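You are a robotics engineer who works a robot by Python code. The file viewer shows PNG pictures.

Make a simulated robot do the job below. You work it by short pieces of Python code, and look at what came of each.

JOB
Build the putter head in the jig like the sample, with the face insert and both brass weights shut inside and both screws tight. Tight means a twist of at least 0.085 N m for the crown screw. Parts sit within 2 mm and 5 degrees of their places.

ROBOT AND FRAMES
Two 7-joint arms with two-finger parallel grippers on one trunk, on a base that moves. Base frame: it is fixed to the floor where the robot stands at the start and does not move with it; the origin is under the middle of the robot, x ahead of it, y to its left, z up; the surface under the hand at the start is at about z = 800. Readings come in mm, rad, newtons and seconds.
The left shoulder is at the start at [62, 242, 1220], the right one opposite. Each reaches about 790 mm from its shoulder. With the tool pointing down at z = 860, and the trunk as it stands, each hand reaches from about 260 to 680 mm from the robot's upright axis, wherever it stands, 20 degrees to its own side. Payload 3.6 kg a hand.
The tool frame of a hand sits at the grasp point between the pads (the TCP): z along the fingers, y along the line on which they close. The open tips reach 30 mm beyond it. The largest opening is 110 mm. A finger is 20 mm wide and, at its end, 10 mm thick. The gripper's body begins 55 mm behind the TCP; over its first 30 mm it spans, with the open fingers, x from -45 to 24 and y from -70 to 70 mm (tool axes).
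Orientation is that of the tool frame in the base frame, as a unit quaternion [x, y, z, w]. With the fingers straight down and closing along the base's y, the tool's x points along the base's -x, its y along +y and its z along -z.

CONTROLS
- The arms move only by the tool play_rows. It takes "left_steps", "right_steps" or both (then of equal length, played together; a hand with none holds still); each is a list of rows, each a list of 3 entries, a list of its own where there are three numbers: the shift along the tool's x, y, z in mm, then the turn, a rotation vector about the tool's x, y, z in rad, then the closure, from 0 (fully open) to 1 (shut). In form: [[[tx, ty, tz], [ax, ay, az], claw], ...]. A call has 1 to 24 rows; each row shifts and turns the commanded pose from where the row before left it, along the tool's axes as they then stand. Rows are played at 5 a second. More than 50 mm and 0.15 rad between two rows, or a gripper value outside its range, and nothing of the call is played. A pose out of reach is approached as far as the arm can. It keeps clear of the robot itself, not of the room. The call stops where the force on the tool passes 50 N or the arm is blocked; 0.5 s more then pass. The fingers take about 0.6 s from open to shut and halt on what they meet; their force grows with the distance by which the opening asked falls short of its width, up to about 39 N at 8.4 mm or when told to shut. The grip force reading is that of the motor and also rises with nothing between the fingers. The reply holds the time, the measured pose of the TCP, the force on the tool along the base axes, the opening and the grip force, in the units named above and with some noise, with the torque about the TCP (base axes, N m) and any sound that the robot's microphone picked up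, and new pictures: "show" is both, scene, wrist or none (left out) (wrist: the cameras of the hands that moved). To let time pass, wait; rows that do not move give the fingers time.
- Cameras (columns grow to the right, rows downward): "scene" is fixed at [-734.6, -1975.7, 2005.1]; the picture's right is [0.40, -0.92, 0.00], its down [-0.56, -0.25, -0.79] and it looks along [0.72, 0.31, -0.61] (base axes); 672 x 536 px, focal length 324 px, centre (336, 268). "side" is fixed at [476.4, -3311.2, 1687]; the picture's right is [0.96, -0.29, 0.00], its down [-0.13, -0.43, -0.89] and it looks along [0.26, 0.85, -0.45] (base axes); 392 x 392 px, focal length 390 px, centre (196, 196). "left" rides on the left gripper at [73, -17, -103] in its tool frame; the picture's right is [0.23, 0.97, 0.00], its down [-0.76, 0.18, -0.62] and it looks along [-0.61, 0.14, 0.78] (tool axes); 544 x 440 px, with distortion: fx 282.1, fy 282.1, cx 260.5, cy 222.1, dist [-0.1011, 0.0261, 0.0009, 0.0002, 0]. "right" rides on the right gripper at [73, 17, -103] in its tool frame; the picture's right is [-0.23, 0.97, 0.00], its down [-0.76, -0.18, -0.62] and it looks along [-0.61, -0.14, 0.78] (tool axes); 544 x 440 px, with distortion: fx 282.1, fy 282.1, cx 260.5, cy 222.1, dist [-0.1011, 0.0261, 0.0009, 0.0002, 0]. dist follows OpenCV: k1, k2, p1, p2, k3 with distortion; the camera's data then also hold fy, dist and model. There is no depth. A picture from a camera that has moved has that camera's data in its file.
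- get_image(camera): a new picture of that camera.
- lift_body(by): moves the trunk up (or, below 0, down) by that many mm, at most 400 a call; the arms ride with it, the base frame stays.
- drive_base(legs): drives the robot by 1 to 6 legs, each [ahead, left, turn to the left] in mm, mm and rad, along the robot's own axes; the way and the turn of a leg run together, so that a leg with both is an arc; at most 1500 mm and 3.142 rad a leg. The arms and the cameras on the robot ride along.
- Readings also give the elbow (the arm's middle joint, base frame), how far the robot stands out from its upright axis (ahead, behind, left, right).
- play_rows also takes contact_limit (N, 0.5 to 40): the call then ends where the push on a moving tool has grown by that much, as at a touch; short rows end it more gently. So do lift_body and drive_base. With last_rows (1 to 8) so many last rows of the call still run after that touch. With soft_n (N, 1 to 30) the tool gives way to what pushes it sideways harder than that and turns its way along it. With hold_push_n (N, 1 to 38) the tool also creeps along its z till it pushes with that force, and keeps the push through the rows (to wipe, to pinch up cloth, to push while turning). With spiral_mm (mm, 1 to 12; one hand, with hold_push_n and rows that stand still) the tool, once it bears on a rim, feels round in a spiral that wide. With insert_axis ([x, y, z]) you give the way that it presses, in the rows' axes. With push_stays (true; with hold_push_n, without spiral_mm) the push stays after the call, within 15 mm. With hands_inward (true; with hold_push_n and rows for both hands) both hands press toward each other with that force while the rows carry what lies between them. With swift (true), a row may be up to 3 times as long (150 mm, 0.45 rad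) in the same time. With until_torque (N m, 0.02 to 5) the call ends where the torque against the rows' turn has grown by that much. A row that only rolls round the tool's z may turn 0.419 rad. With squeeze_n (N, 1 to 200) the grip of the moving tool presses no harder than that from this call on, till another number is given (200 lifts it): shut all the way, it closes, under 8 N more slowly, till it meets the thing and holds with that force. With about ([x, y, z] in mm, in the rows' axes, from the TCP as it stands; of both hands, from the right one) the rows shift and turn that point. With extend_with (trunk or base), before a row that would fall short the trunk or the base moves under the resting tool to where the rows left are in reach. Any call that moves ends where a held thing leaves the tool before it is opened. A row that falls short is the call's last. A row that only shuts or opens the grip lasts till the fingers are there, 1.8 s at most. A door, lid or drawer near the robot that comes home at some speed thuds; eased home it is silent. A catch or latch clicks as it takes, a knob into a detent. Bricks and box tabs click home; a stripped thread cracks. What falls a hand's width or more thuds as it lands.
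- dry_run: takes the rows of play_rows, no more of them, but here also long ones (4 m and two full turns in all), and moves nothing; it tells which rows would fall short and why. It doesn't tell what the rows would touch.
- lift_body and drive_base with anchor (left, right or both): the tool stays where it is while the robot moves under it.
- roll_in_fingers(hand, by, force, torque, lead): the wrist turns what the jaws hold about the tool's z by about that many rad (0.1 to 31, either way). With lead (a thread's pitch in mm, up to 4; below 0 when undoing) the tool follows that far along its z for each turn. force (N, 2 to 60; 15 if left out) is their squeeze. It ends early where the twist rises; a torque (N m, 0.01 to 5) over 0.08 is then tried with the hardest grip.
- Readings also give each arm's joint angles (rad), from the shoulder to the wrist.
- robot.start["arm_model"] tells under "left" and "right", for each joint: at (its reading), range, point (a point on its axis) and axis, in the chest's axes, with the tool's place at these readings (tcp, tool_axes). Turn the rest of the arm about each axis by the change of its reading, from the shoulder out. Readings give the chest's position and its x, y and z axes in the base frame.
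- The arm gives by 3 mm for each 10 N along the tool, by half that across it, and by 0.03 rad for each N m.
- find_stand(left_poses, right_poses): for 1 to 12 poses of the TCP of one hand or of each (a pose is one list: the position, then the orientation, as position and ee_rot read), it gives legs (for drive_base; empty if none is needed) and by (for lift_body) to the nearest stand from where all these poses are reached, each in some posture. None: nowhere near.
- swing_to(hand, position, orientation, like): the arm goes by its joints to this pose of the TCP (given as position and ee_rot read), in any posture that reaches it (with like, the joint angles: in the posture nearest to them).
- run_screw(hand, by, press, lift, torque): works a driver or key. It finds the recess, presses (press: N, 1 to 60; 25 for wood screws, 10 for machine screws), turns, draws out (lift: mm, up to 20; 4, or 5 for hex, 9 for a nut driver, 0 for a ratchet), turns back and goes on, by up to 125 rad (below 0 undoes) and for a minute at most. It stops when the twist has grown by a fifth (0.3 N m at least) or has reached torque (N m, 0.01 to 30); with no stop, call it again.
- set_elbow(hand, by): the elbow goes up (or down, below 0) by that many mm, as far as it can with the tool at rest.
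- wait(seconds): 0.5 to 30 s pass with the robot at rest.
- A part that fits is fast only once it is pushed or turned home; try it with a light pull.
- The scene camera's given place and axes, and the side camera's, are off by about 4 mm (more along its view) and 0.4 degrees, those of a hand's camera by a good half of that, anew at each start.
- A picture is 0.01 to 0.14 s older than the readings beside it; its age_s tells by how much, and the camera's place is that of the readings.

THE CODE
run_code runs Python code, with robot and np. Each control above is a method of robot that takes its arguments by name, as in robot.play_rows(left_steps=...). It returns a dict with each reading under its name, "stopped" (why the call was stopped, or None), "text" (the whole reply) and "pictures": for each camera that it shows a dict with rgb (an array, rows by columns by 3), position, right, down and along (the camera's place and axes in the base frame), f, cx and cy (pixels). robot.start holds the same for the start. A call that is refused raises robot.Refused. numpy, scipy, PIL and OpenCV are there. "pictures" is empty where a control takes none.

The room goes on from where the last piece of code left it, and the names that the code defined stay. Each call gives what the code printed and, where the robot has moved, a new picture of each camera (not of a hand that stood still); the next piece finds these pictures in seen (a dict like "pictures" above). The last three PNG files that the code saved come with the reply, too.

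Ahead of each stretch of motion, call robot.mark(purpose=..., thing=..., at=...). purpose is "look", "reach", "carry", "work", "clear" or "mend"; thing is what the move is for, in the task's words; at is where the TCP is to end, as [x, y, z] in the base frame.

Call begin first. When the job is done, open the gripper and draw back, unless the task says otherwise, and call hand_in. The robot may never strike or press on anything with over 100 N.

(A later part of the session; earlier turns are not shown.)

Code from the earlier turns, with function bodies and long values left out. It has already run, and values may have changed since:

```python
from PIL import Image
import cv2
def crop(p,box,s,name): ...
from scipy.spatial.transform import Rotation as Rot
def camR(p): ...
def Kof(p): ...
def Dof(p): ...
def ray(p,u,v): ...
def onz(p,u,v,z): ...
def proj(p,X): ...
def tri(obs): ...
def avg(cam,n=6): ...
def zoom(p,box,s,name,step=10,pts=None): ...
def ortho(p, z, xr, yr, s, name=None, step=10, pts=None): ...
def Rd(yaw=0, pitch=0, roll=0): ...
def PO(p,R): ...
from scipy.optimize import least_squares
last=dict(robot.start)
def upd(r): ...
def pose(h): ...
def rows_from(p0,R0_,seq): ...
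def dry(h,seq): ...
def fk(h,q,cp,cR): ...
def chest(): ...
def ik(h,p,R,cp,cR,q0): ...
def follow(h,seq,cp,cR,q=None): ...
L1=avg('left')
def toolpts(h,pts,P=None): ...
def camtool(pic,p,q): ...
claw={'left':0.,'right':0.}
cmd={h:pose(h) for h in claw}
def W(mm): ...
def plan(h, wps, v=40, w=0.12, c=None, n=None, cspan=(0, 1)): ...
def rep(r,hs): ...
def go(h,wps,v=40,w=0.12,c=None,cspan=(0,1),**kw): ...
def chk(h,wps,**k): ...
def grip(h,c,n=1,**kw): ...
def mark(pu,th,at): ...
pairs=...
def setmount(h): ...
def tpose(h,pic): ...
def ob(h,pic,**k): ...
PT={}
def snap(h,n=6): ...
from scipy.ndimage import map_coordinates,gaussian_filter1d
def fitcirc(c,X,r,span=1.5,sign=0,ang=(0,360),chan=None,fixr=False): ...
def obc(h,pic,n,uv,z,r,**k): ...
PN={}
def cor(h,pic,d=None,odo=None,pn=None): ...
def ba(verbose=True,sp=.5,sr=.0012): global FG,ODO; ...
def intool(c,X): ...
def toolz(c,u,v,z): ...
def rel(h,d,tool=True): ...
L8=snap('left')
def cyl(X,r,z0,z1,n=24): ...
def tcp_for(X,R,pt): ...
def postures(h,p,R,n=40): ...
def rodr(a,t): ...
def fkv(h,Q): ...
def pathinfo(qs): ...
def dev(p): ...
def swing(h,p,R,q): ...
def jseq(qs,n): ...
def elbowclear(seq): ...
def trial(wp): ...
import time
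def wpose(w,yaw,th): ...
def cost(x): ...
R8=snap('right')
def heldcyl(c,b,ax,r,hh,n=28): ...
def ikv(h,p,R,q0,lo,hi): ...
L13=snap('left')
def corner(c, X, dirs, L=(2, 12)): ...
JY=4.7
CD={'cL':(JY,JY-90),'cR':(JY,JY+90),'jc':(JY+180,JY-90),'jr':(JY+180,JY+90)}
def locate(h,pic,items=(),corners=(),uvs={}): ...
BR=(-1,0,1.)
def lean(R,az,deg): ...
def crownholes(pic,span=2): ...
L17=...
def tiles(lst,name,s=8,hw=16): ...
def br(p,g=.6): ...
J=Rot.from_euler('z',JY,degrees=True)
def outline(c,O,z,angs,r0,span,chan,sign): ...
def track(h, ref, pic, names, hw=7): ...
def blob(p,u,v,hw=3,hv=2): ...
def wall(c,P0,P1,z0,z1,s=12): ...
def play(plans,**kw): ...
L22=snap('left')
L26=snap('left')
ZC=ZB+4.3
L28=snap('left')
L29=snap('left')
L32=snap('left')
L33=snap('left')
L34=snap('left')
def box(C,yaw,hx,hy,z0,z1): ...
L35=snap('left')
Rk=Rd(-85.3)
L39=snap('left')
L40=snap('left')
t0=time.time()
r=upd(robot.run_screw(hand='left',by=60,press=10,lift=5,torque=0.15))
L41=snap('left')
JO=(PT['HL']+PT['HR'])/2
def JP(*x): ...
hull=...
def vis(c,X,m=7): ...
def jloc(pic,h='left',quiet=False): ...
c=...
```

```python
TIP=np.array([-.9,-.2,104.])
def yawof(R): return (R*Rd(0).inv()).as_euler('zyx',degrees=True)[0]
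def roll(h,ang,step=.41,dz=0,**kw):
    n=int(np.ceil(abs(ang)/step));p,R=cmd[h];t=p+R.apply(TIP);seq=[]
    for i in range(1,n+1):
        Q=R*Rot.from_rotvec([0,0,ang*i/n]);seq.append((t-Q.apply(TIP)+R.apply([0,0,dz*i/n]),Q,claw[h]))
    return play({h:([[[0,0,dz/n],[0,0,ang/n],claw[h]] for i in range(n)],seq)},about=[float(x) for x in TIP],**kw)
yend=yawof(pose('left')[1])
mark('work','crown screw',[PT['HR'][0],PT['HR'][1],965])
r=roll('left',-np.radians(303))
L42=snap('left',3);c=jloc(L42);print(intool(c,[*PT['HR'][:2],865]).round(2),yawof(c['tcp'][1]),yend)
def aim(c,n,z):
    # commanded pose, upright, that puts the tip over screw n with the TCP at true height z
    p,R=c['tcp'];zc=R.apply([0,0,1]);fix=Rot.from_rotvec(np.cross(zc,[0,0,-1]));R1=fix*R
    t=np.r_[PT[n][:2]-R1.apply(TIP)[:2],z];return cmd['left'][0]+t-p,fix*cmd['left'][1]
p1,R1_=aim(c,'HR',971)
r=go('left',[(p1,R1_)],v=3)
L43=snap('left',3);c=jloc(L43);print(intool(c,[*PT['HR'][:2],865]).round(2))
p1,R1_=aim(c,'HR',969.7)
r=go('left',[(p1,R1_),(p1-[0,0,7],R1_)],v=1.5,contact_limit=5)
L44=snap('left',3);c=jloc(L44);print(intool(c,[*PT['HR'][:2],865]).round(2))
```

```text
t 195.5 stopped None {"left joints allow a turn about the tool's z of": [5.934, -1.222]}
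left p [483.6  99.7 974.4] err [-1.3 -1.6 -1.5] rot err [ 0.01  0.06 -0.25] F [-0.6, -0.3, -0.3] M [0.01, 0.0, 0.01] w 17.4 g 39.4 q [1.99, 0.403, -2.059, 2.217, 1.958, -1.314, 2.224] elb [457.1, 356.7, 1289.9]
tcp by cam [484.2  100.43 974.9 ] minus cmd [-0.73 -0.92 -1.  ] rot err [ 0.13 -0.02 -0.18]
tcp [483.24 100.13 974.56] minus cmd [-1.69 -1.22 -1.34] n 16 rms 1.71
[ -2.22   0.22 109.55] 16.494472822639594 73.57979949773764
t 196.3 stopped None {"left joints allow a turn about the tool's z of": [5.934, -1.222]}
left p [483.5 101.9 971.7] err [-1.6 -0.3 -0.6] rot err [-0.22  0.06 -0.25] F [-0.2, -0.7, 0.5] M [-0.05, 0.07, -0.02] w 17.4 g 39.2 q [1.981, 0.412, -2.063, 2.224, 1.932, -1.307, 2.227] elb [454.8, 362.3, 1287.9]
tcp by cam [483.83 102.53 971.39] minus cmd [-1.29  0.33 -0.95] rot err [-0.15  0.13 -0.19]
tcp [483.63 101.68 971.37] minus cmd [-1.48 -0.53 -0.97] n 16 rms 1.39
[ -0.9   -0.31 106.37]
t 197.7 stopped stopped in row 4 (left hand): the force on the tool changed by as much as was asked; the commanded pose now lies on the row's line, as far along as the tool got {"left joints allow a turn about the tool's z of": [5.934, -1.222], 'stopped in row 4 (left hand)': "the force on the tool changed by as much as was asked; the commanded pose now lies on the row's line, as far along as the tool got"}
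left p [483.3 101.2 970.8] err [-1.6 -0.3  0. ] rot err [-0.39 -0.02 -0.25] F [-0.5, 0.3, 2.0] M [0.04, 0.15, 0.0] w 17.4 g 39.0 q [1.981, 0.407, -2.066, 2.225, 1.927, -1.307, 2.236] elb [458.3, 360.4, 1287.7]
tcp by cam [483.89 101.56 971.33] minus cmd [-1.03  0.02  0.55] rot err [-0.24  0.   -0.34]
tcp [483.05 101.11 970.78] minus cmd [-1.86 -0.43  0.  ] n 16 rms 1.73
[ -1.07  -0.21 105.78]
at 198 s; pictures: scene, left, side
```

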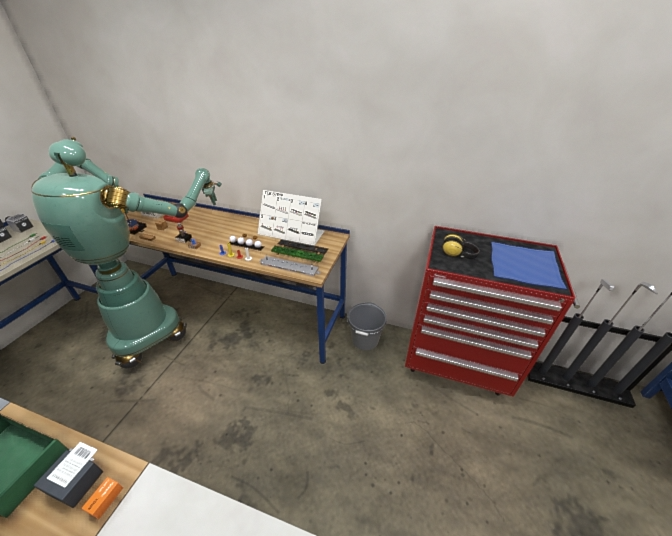

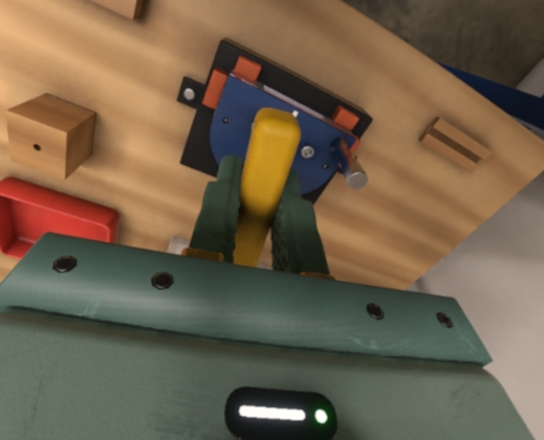

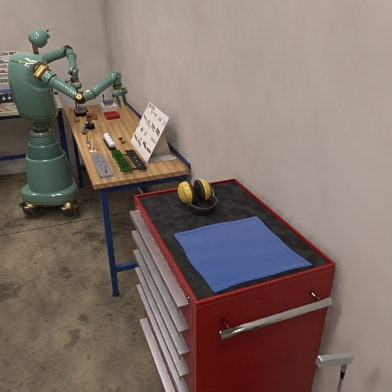

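```python
r=roll('left',1.2,step=.15,hold_push_n=6)
print(r['text'][-300:])
L45=snap('left',3);c=jloc(L45);print(intool(c,[*PT['HR'][:2],865]).round(2))
zoom(br(c),(180,30,380,200),6,'a.png',pts=cyl(PT['HR'],5,865,865,12)+cyl(PT['HL'],5,866,866,12))
```

```text
t 199.8 stopped None {"left joints allow a turn about the tool's z of": [4.712, -2.269]}
left p [484.3 102.3 968. ] err [-1.1 -0.1 -2.8] rot err [-0.43  0.12 -0.54] F [-1.9, -0.5, 7.2] M [-0.07, 0.23, 0.0] w 17.4 g 39.0 q [1.861, 0.459, -1.955, 2.222, 1.925, -1.456, 1.075] elb [455.3, 374.2, 1257.2]
about the tool's z of: [4.712, -2.269]
trunk travel left (down, up): [-333.0, 430.0]
robot x, y, heading: [168.7, -37.9, 0.166]
stands out: [606.0, 324.0, 423.0, 558.0]
chest position: [211.6, -27.4, 1218.8]
chest axes: [[0.9785, 0.168, -0.1196], [-0.1693, 0.9856, -0.0001], [0.1178, 0.0203, 0.9928]]
tcp by cam [484.1  102.03 968.46] minus cmd [-1.34 -0.4  -2.31] rot err [-0.51  0.07 -0.5 ]
tcp [483.53 102.25 968.28] minus cmd [-1.92 -0.18 -2.49] n 21 rms 0.94
[ -0.91   0.23 103.29]
at 200 s; pictures: scene, left, side, a.png
```

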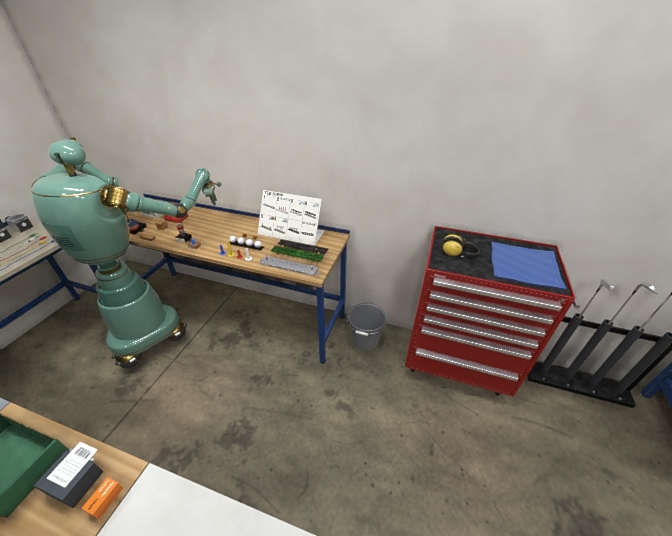

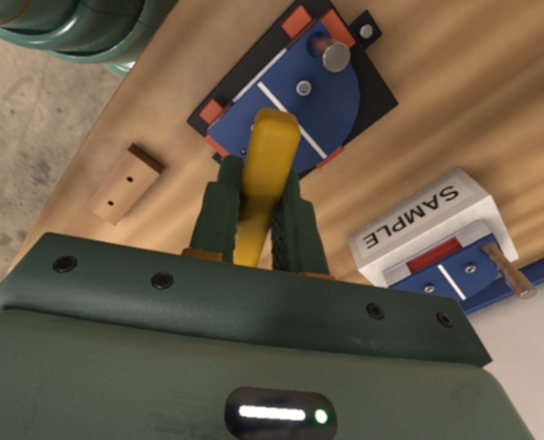

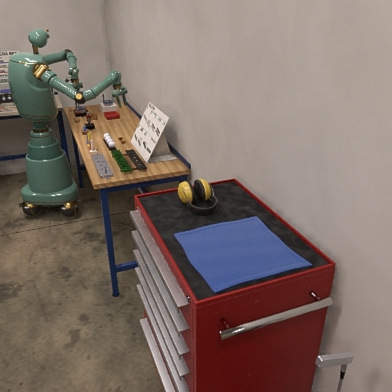

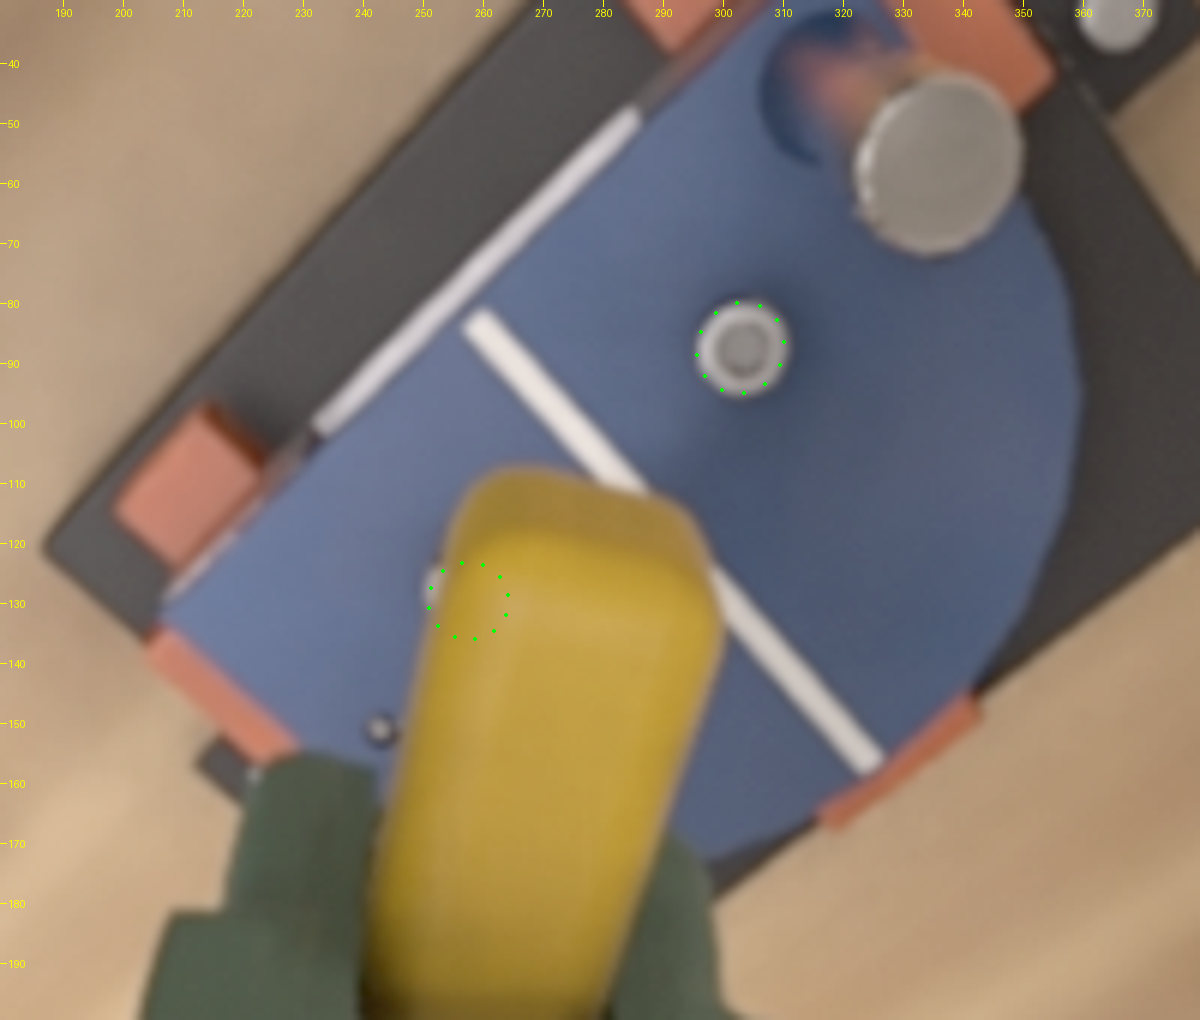

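```python
TIP=np.array([-.75,-.3,105.]);PT['AR']=np.array([483.95,100.95,ZC]);PT['AL']=np.array([480.1,144.7,ZC])
def rollrows(h,spec):
    # spec: (world shift, angle) per row; turning is about the tip
    p,R=cmd[h];t=p+R.apply(TIP);rows=[];seq=[]
    for d,a in spec:
        rows.append([[float(x) for x in R.inv().apply(d)],[0,0,float(a)],claw[h]]);t=t+d;R=R*Rot.from_rotvec([0,0,a]);seq.append((t-R.apply(TIP),R,claw[h]))
    return rows,seq
def doroll(spec,**kw): return play({'left':rollrows('left',spec)},about=[float(x) for x in TIP],**kw)
Z3=np.zeros(3)
def even(a,step=.41): n=int(np.ceil(abs(a)/step));return [(Z3,a/n)]*n
def look(n):
    global LK,c
    LK=avg('left',3);pairs['left'].append((LK,last['left_position'],last['left_ee_rot']));c=jloc(LK);print('   screw in tool',intool(c,[*PT[n][:2],c['tcp'][0][2]-105]).round(2),'yaw',round(yawof(c['tcp'][1]),1));return c['tcp'][0][2]
sp=even(3.9);sp[0]=(np.array([-.8,0,0]),sp[0][1])
r=doroll(sp,hold_push_n=6,until_torque=.15);z1=look('AR')
r=doroll([(np.array([0,0,3.5]),-.05),(np.array([0,0,4.]),0),(Z3,-.1)]+even(-np.radians(300)+.1));z2=look('AR')
```

```text
t 202.5 stopped None {"left joints allow a turn about the tool's z of": [0.698, -5.934]}
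left p [483.9 100.3 967.1] err [-0.6 -0.6 -3.7] rot err [-0.25  0.21 -0.45] F [-0.6, -0.7, 3.9] M [-0.02, 0.11, 0.01] w 17.4 g 38.8 q [1.48, 0.515, -1.574, 2.215, 1.995, -1.946, -2.655] elb [444.9, 387.3, 1158.4]
tcp [483.89 100.01 967.54] minus cmd [-0.61 -0.93 -3.23] n 20 rms 0.43
   screw in tool [ -0.75  -0.14 105.  ] yaw 84.1
t 206.1 stopped None {"left joints allow a turn about the tool's z of": [6.109, -1.047]}
left p [482.5  98.9 973.5] err [-1.6 -2.7 -4.8] rot err [ 0.07  0.07 -0.05] F [-0.1, -0.1, -1.2] M [0.0, 0.02, 0.01] w 17.4 g 39.4 q [2.091, 0.342, -2.166, 2.224, 1.939, -1.169, 2.377] elb [458.2, 341.0, 1317.9]
tcp [483.38 100.47 973.37] minus cmd [-0.68 -1.11 -4.9 ] n 15 rms 0.73
   screw in tool [-2.50e-01 -8.00e-02  1.05e+02] yaw 27.3
at 206 s; pictures: scene, left, side
```

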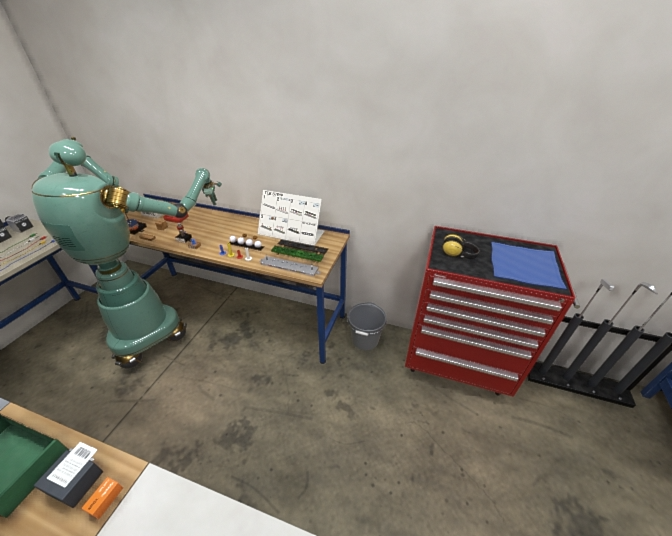

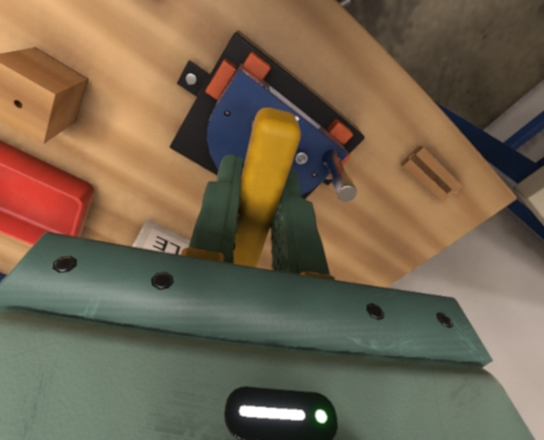

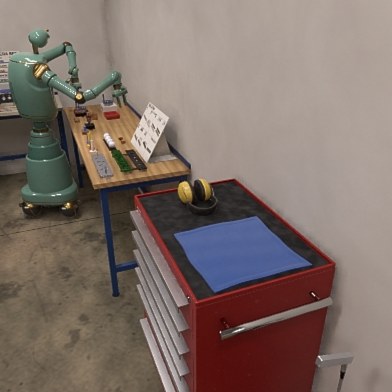

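```python
def enter(n,zin):
    p1,R1_=aim(c,n,zin+3.3)
    r=go('left',[(p1,R1_),(p1-[0,0,3.5],R1_)],v=2.5)
    return look(n)
def stroke(n,dropped,ang=5.29,**kw):
    sp=([] if dropped else [(Z3,.15)]*6);sp+=even(ang-.15*len(sp),kw.get('step',.41))
    F=np.array([-last['left_moment'][1],last['left_moment'][0],0])/.105
    sp[0]=(np.clip(F*.3,-.6,.6)*(1 if dropped else 0),sp[0][1])
    r=doroll(sp,hold_push_n=6,until_torque=kw.get('tq',.15));return r,look(n)
def back(n,deg=300):
    doroll([(np.array([0,0,3.5]),-.05),(np.array([0,0,4.]),0),(Z3,-.1)]+even(-np.radians(deg)+.1));return look(n)
z=enter('AR',z1);print('ENTER',z-z1)
r,z1n=stroke('AR',z-z1<1,ang=5.4);print('ADV',z1-z1n);z1=z1n
```

```text
t 207.5 stopped None {"left joints allow a turn about the tool's z of": [6.109, -1.047]}
left p [484.  100.6 967.9] err [ 0.2 -1.4 -4.3] rot err [-0.08  0.04 -0.16] F [0.8, -0.5, 1.3] M [-0.02, -0.02, -0.02] w 17.4 g 38.6 q [2.073, 0.347, -2.171, 2.22, 1.922, -1.161, 2.37] elb [457.7, 345.4, 1314.4]
tcp [483.81 100.83 967.73] minus cmd [-0.02 -1.15 -4.52] n 15 rms 0.66
   screw in tool [-3.90e-01 -9.00e-02  1.05e+02] yaw 27.0
ENTER 0.18851711018203332
t 210.8 stopped None {"left joints allow a turn about the tool's z of": [0.698, -6.283]}
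left p [484.2 100.3 968.7] err [-0.  -1.  -3.5] rot err [ 0.06 -0.04 -0.18] F [0.6, 0.8, 4.2] M [0.16, -0.09, 0.02] w 17.4 g 38.8 q [1.538, 0.511, -1.637, 2.215, 1.974, -1.869, -2.791] elb [444.7, 389.8, 1171.8]
tcp [484.06 100.12 967.18] minus cmd [-0.17 -1.22 -5.07] n 16 rms 0.4
   screw in tool [ -0.59  -0.14 105.  ] yaw 77.7
ADV 0.36685959566477777
at 211 s; pictures: scene, left, side
```

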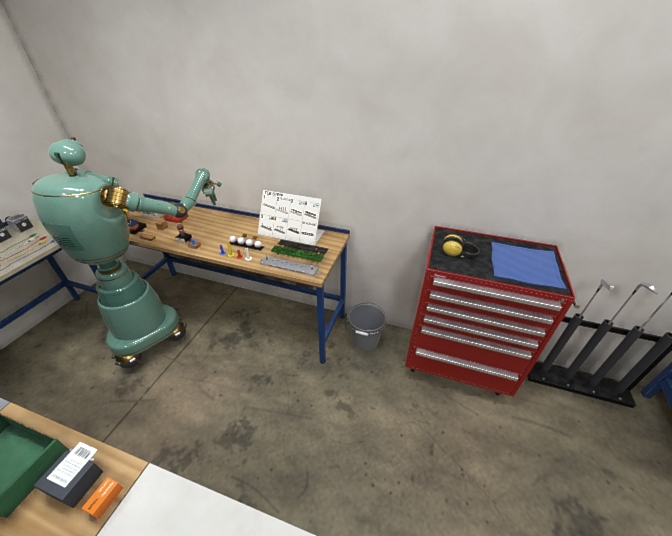

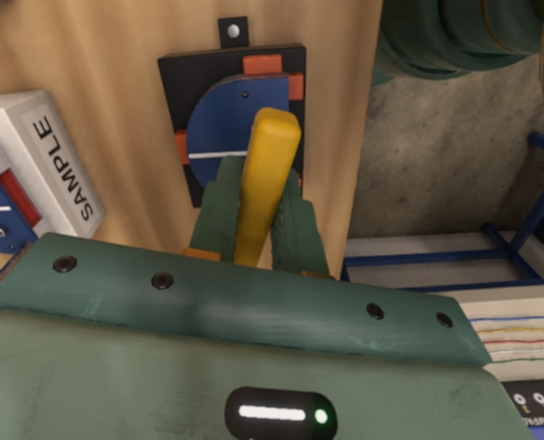

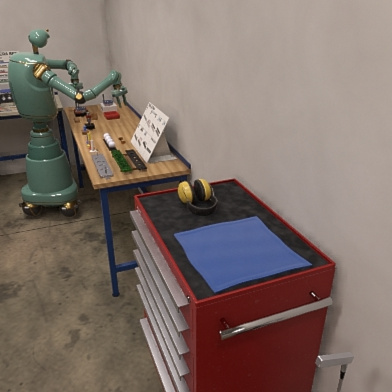

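```python
ENDS=[(LK,z1)]
for i in range(2):
    back('AR');z=enter('AR',z1-.3);print('ENTER',z-z1)
    r,z1n=stroke('AR',z-z1<1);print('ADV',z1-z1n,z1n);z1=z1n;ENDS.append((LK,z1))
    if r['stopped']: break
```

```text
t 214.4 stopped None {"left joints allow a turn about the tool's z of": [5.585, -1.047]}
left p [483.6 100.9 973. ] err [-0.3 -1.1 -6.7] rot err [-0.07  0.05 -0.08] F [0.9, 0.4, -0.3] M [-0.01, 0.02, -0.01] w 17.4 g 39.0 q [2.14, 0.314, -2.217, 2.222, 1.946, -1.091, 2.225] elb [454.2, 334.7, 1334.3]
tcp [483.67 101.08 973.  ] minus cmd [-0.21 -0.94 -6.75] n 16 rms 1.83
   screw in tool [ -0.29  -0.29 105.  ] yaw 20.9
t 215.5 stopped None {"left joints allow a turn about the tool's z of": [5.585, -1.047]}
left p [483.4  99.9 966.6] err [ 0.  -2.  -6.8] rot err [ 0.06  0.12 -0.2 ] F [0.8, 0.3, 1.0] M [0.07, -0.05, 0.01] w 17.4 g 38.9 q [2.122, 0.305, -2.224, 2.218, 1.923, -1.086, 2.238] elb [457.6, 331.5, 1329.1]
tcp [483.09 100.7  966.73] minus cmd [-0.26 -1.2  -6.7 ] n 16 rms 1.98
   screw in tool [ -0.82  -0.3  105.  ] yaw 20.6
ENTER -0.44523591188772116
t 218.4 stopped stopped in row 13 (left hand): the torque grew by the amount asked; the commanded pose is now the measured one {"left joints allow a turn about the tool's z of": [1.222, -5.411], 'stopped in row 13 (left hand)': 'the torque grew by the amount asked; the commanded pose is now the measured one'}
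left p [484.4 100.8 967.4] err [0. 0. 0.] rot err [0. 0. 0.] F [-0.1, 1.3, 1.3] M [0.07, 0.0, -0.05] w 17.4 g 38.4 q [1.695, 0.49, -1.796, 2.217, 1.941, -1.67, -1.927] elb [453.0, 380.3, 1211.3]
tcp [484.06  99.25 967.45] minus cmd [-0.34 -1.55  0.05] n 28 rms 1.05
   screw in tool [ -1.    -0.67 105.01] yaw 131.1
ADV -0.2782024052551151 967.4547218930971
at 218 s; pictures: scene, left, side
```

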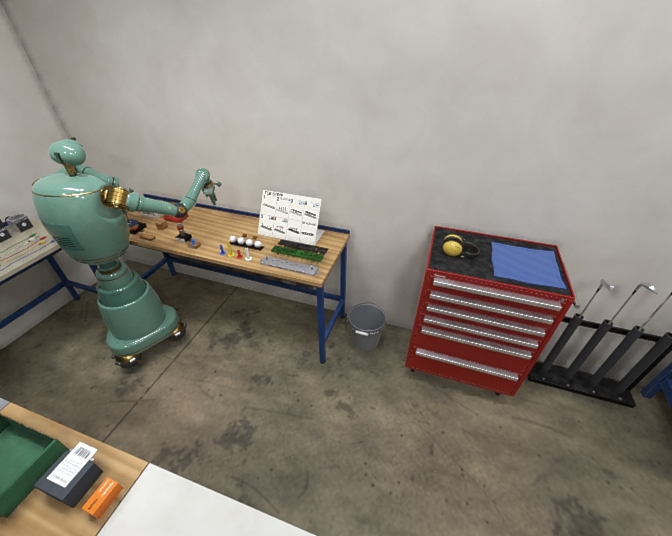

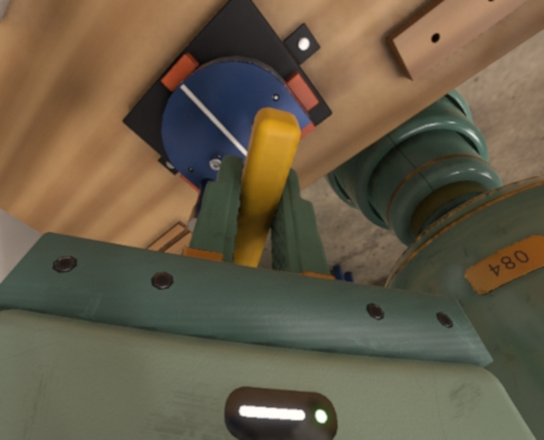

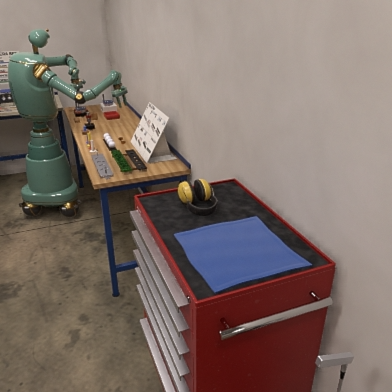

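```python
LS=LK
zoom(br(c),(150,60,350,200),6,'a.png',pts=cyl(PT['AR'],5,863.5,863.5,12)+cyl(PT['HL'],5,866,866,12))
tiles([(br(p),252,125) for p in(L40,L45,ENDS[0][0],LS)],'b.png',12,13)
print(r['text'][-400:])
y0=yawof(pose('left')[1])
r=doroll(even(.6,.03),hold_push_n=6,until_torque=.12);z=look('AR');print('turned deg',y0-yawof(pose('left')[1]))
```

```text
ool's z of: [1.222, -5.411]
trunk travel left (down, up): [-333.0, 430.0]
robot x, y, heading: [168.7, -37.9, 0.166]
stands out: [607.0, 324.0, 428.0, 558.0]
chest position: [211.3, -28.8, 1219.5]
chest axes: [[0.9785, 0.1681, -0.1199], [-0.1693, 0.9856, 0.0001], [0.1181, 0.0202, 0.9928]]
stopped in row 13 (left hand): the torque grew by the amount asked; the commanded pose is now the measured one
t 220.9 stopped stopped in row 10 (left hand): the torque grew by the amount asked; the commanded pose is now the measured one {"left joints allow a turn about the tool's z of": [0.873, -5.76], 'stopped in row 10 (left hand)': 'the torque grew by the amount asked; the commanded pose is now the measured one'}
left p [484.3 100.6 967. ] err [0. 0. 0.] rot err [0. 0. 0.] F [-0.2, -0.8, -1.5] M [-0.01, 0.05, 0.08] w 17.4 g 39.1 q [1.669, 0.494, -1.77, 2.215, 1.944, -1.702, -2.168] elb [452.1, 384.3, 1208.7]
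tcp [484.25  99.97 966.13] minus cmd [-0.05 -0.63 -0.87] n 28 rms 0.84
   screw in tool [-8.00e-01 -7.00e-02  1.05e+02] yaw 116.6
turned deg 14.318621566778077
at 221 s; pictures: scene, left, side, a.png, b.png
```

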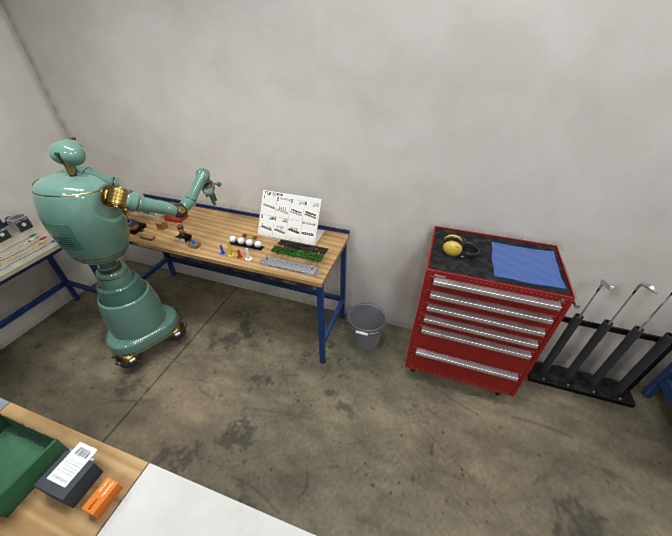

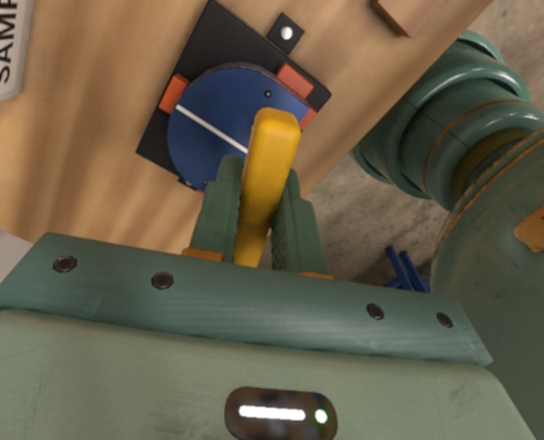

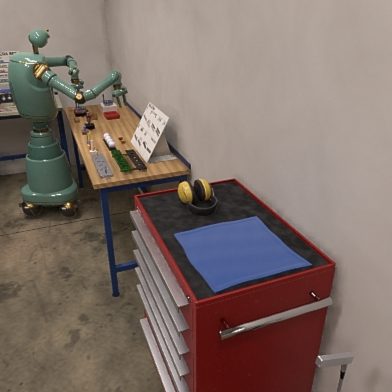

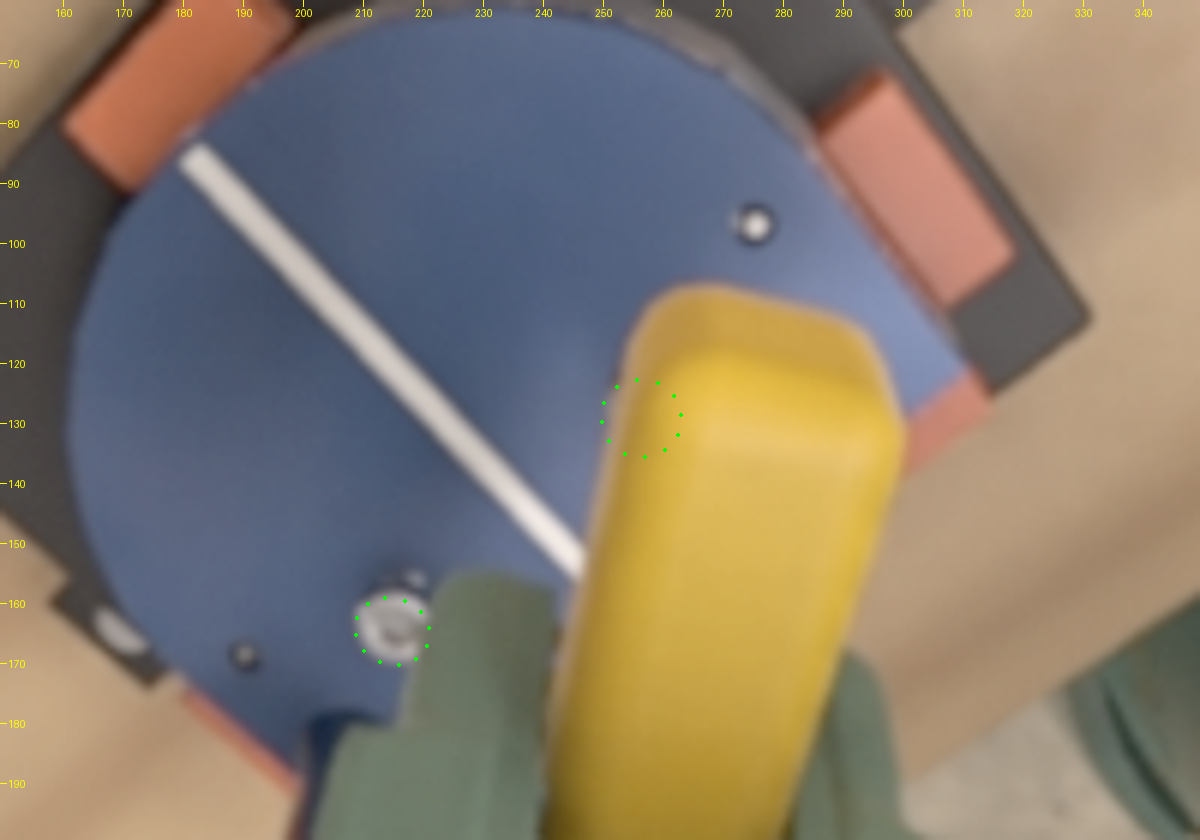

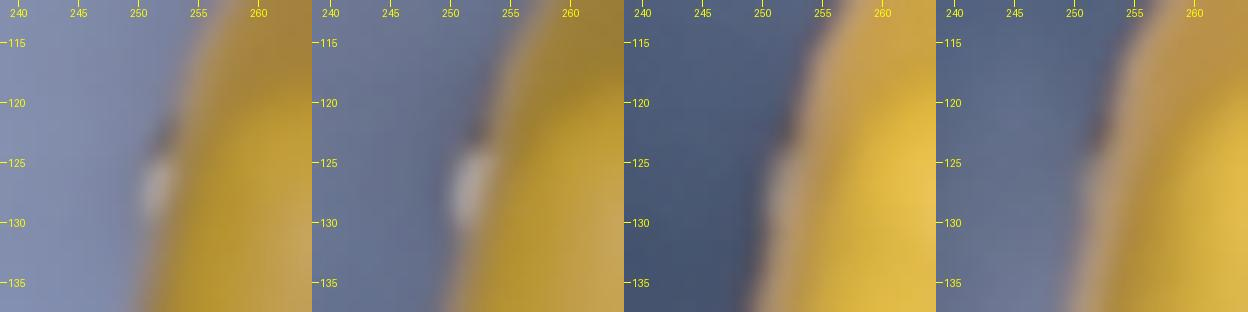

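```python
CB=dict(chan=(1,0,0),sign=-1,span=1.3)
def headtri(pics,X0):
    X=np.array(X0,float)
    for it in range(2):
        o=[]
        for p in pics:
            cc=cor('left',p);Y,rr,e=fitcirc(cc,X,5,**CB);o.append((cc,*proj(cc,Y)[0]))
            if it: print('  ',Y.round(2),round(rr,2),round(e,2))
        X,res=tri(o)
    return X,res
for p in (L32,L33,L34,L35,L29): jloc(p,quiet=True)
print('L',headtri([LS,L45,L40,L39,L35,L44,L42],[480.3,144.7,866]))
print('R loose',headtri([L29,L32,L33,L34],[484,101,866]))
zoom(L45,(400,230,520,320),9,'a.png');zoom(L1,(130,175,230,245),10,'b.png')
tiles([(L39,528,178),(L26,528,298),(L41,20,242),(L40,528,185),(L8,388,242),(L8,380,252),(L17,398,243),(L13,528,288)],'c.png',10)
```

```text
[480.61 144.38 865.2 ] 4.9 0.26
   [480.89 144.79 865.2 ] 5.0 0.04
   [480.85 144.65 865.2 ] 4.81 0.04
   [480.88 144.58 865.2 ] 4.82 0.05
   [480.88 144.57 865.2 ] 4.87 0.09
   [480.75 144.69 865.2 ] 5.07 0.09
   [480.61 144.49 865.2 ] 5.05 0.07
L (array([480.8, 144.6, 865.2]), [0.3, 0.2, 0.1, 0.1, 0.1, 0.1, 0.2])
   [483.6  101.26 865.6 ] 4.84 0.08
   [483.47 101.2  865.6 ] 4.96 0.04
   [483.5  101.22 865.6 ] 4.97 0.04
   [483.69 101.16 865.6 ] 4.99 0.04
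R loose (array([483.5, 101.2, 865.6]), [0.1, 0.1, 0.1, 0.1])
at 221 s; pictures: a.png, b.png, c.png
```

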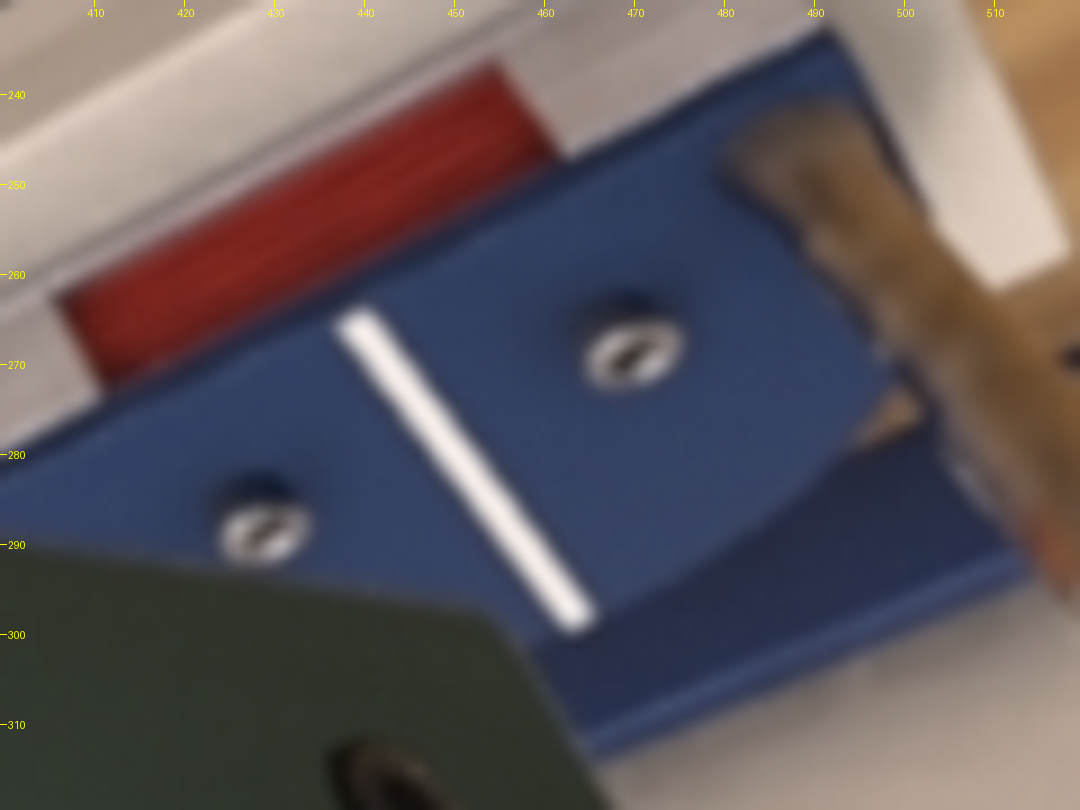

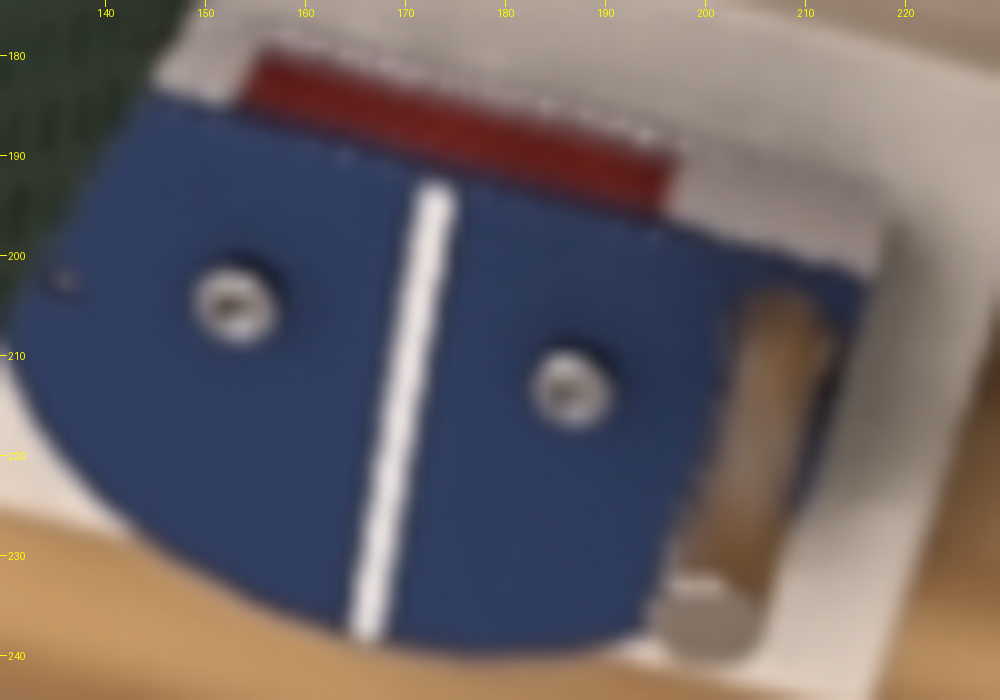

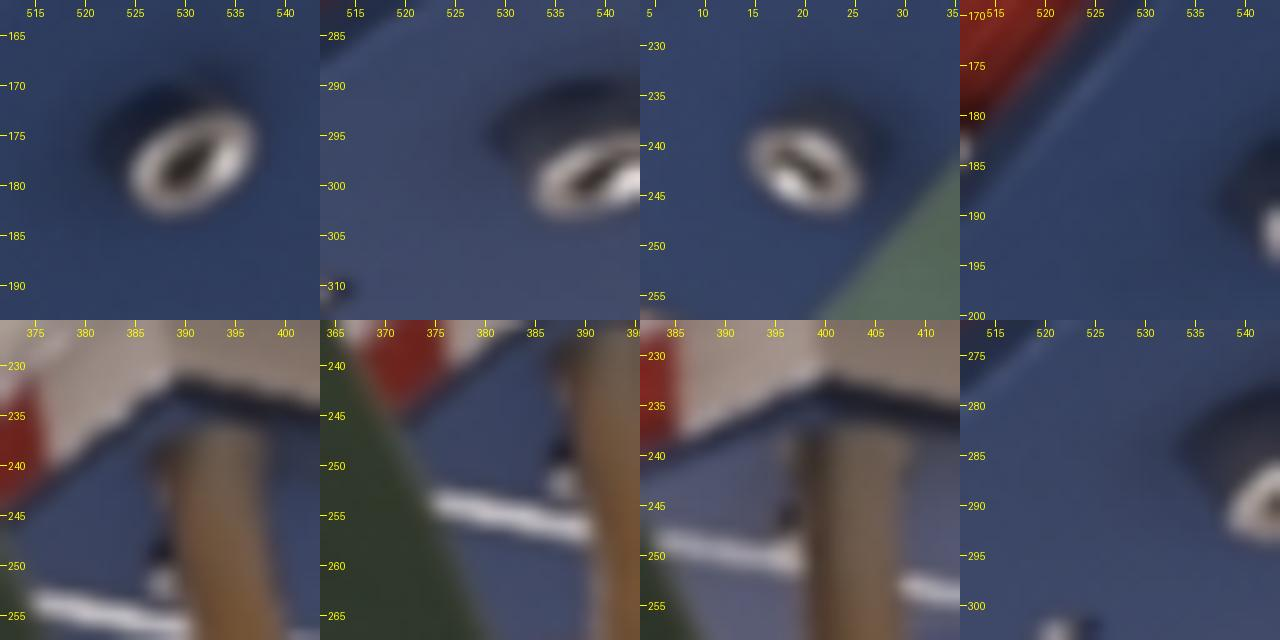

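```python
a,b=cor('left',L45),cor('left',L1)
T={n:tri([(a,*p),(b,*q)]) for n,p,q in[('sL',(469.7,268.8),(186.6,213.4)),('sR',(428.7,288.6),(153,205)),('S1',(438.3,264.8),(173.2,193)),('S2',(463.8,298.8),(166,239))]}
print(T)
print(tri([(a,428.7,288.6),(b,153,205),(cor('left',L39),530.7,177.8),(cor('left',L41),20,242.4),(cor('left',L26),540,299)]))
F0=JP(-23.5,30,0);F1=JP(-23.5,-30,0)
Image.fromarray(np.vstack([wall(br(cor(h,p)),F0,F1,826,858,10) for h,p in (('left',L35),('left',L44),('left',L42),('right',R8))])).save('a.png')
zoom(br(L35),(140,90,280,200),8,'b.png');zoom(br(L44),(225,60,365,160),8,'c.png')
```

```text
{'sL': (array([718.6, 184.7, 889.6]), [0.2, 0.2]), 'sR': (array([723.1, 140.6, 888.9]), [0.2, 0.2]), 'S1': (array([697.9, 160.7, 884.2]), [0.1, 0.1]), 'S2': (array([781.7, 167.7, 882.9]), [0.1, 0.1])}
(array([680.7, 147.4, 919.8]), [6.5, 12.9, 2.2, 11.1, 10.6])
at 221 s; pictures: a.png, b.png, c.png
```

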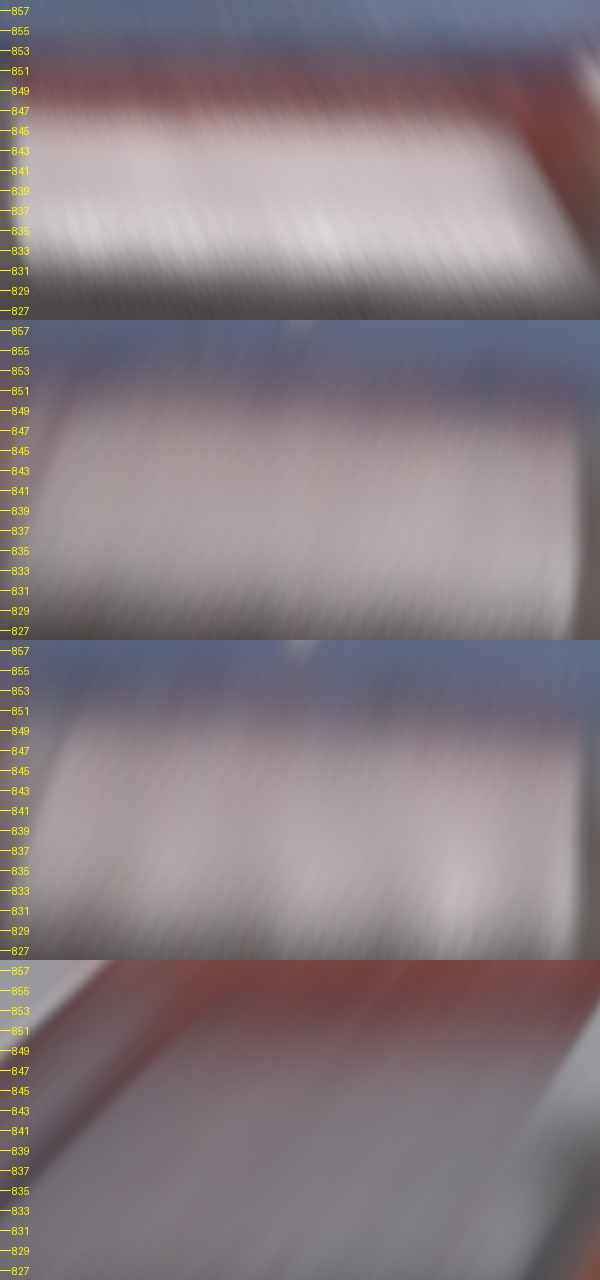

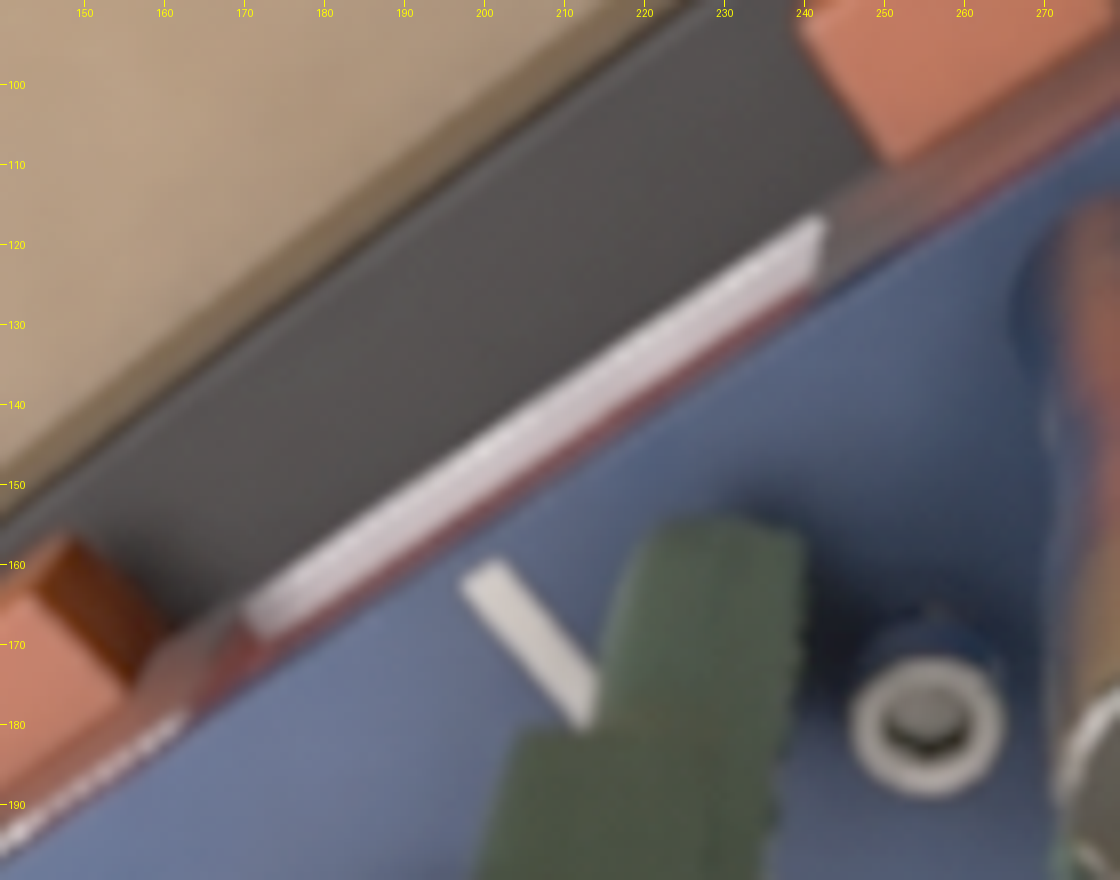

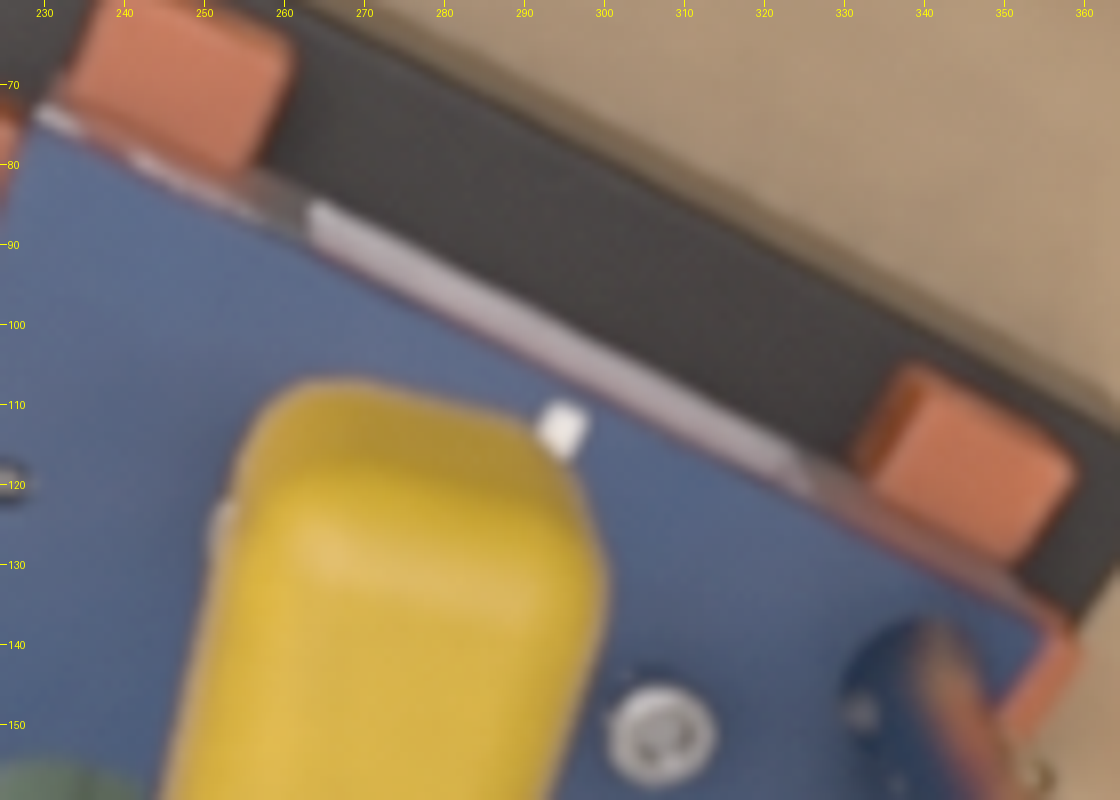

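```python
yR=yawof(pose('left')[1])
PT['AL']=np.array([480.7,144.6,ZC]);dd=PT['AL']-PT['AR']
mark('carry','hex key',[480.7,144.6,976])
r=doroll([(np.array([0,0,3.5]),-.08),(np.array([0,0,4.]),0),(np.array([0,0,2.]),-.1),(dd*.2,-.3),(dd*.3,-.35),(dd*.3,-.35),(dd*.2,-.3)]);look('AL');M1=LK
r=doroll(even(-3.05));look('AL');M2=LK
print('R',headtri([M1,M2],[484,101,862]))
for i,p in enumerate((M1,M2)):
    cc=cor('left',p);u,v=proj(cc,PT['AR'])[0].astype(int);zoom(br(cc),(u-22,v-22,u+22,v+22),14,'ab'[i]+'.png',5,pts=cyl(PT['AR'],5,ZC,ZC+6,16))
Image.fromarray(np.hstack([ortho(cor('left',p),865.2,(473.8,487.8),(137.6,151.6),22) for p in(L35,L40,L45,L44)])).save('c.png')
```

```text
Traceback (most recent call last):
  File "code100", line 5, in <module>
    r=doroll([(np.array([0,0,3.5]),-.08),(np.array([0,0,4.]),0),(np.array([0,0,2.]),-.1),(dd*.2,-.3),(dd*.3,-.35),(dd*.3,-.35),(dd*.2,-.3)]);look('AL');M1=LK
  File "code94", line 9, in doroll
    def doroll(spec,**kw): return play({'left':rollrows('left',spec)},about=[float(x) for x in TIP],**kw)
                                  ~~~~^^^^^^^^^^^^^^^^^^^^^^^^^^^^^^^^^^^^^^^^^^^^^^^^^^^^^^^^^^^^^^^^^^^
  File "code69", line 9, in play
    r=upd(robot.play_rows(**{h+'_steps':v[0][i:i+m] for h,v in plans.items()},**kw))
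          ~~~~~~~~~~~~~~~^^^^^^^^^^^^^^^^^^^^^^^^^^^^^^^^^^^^^^^^^^^^^^^^^^^^^^^^^^
Refused: row 4 steps farther than a row can; nothing moved
at 221 s; pictures: scene, side
```

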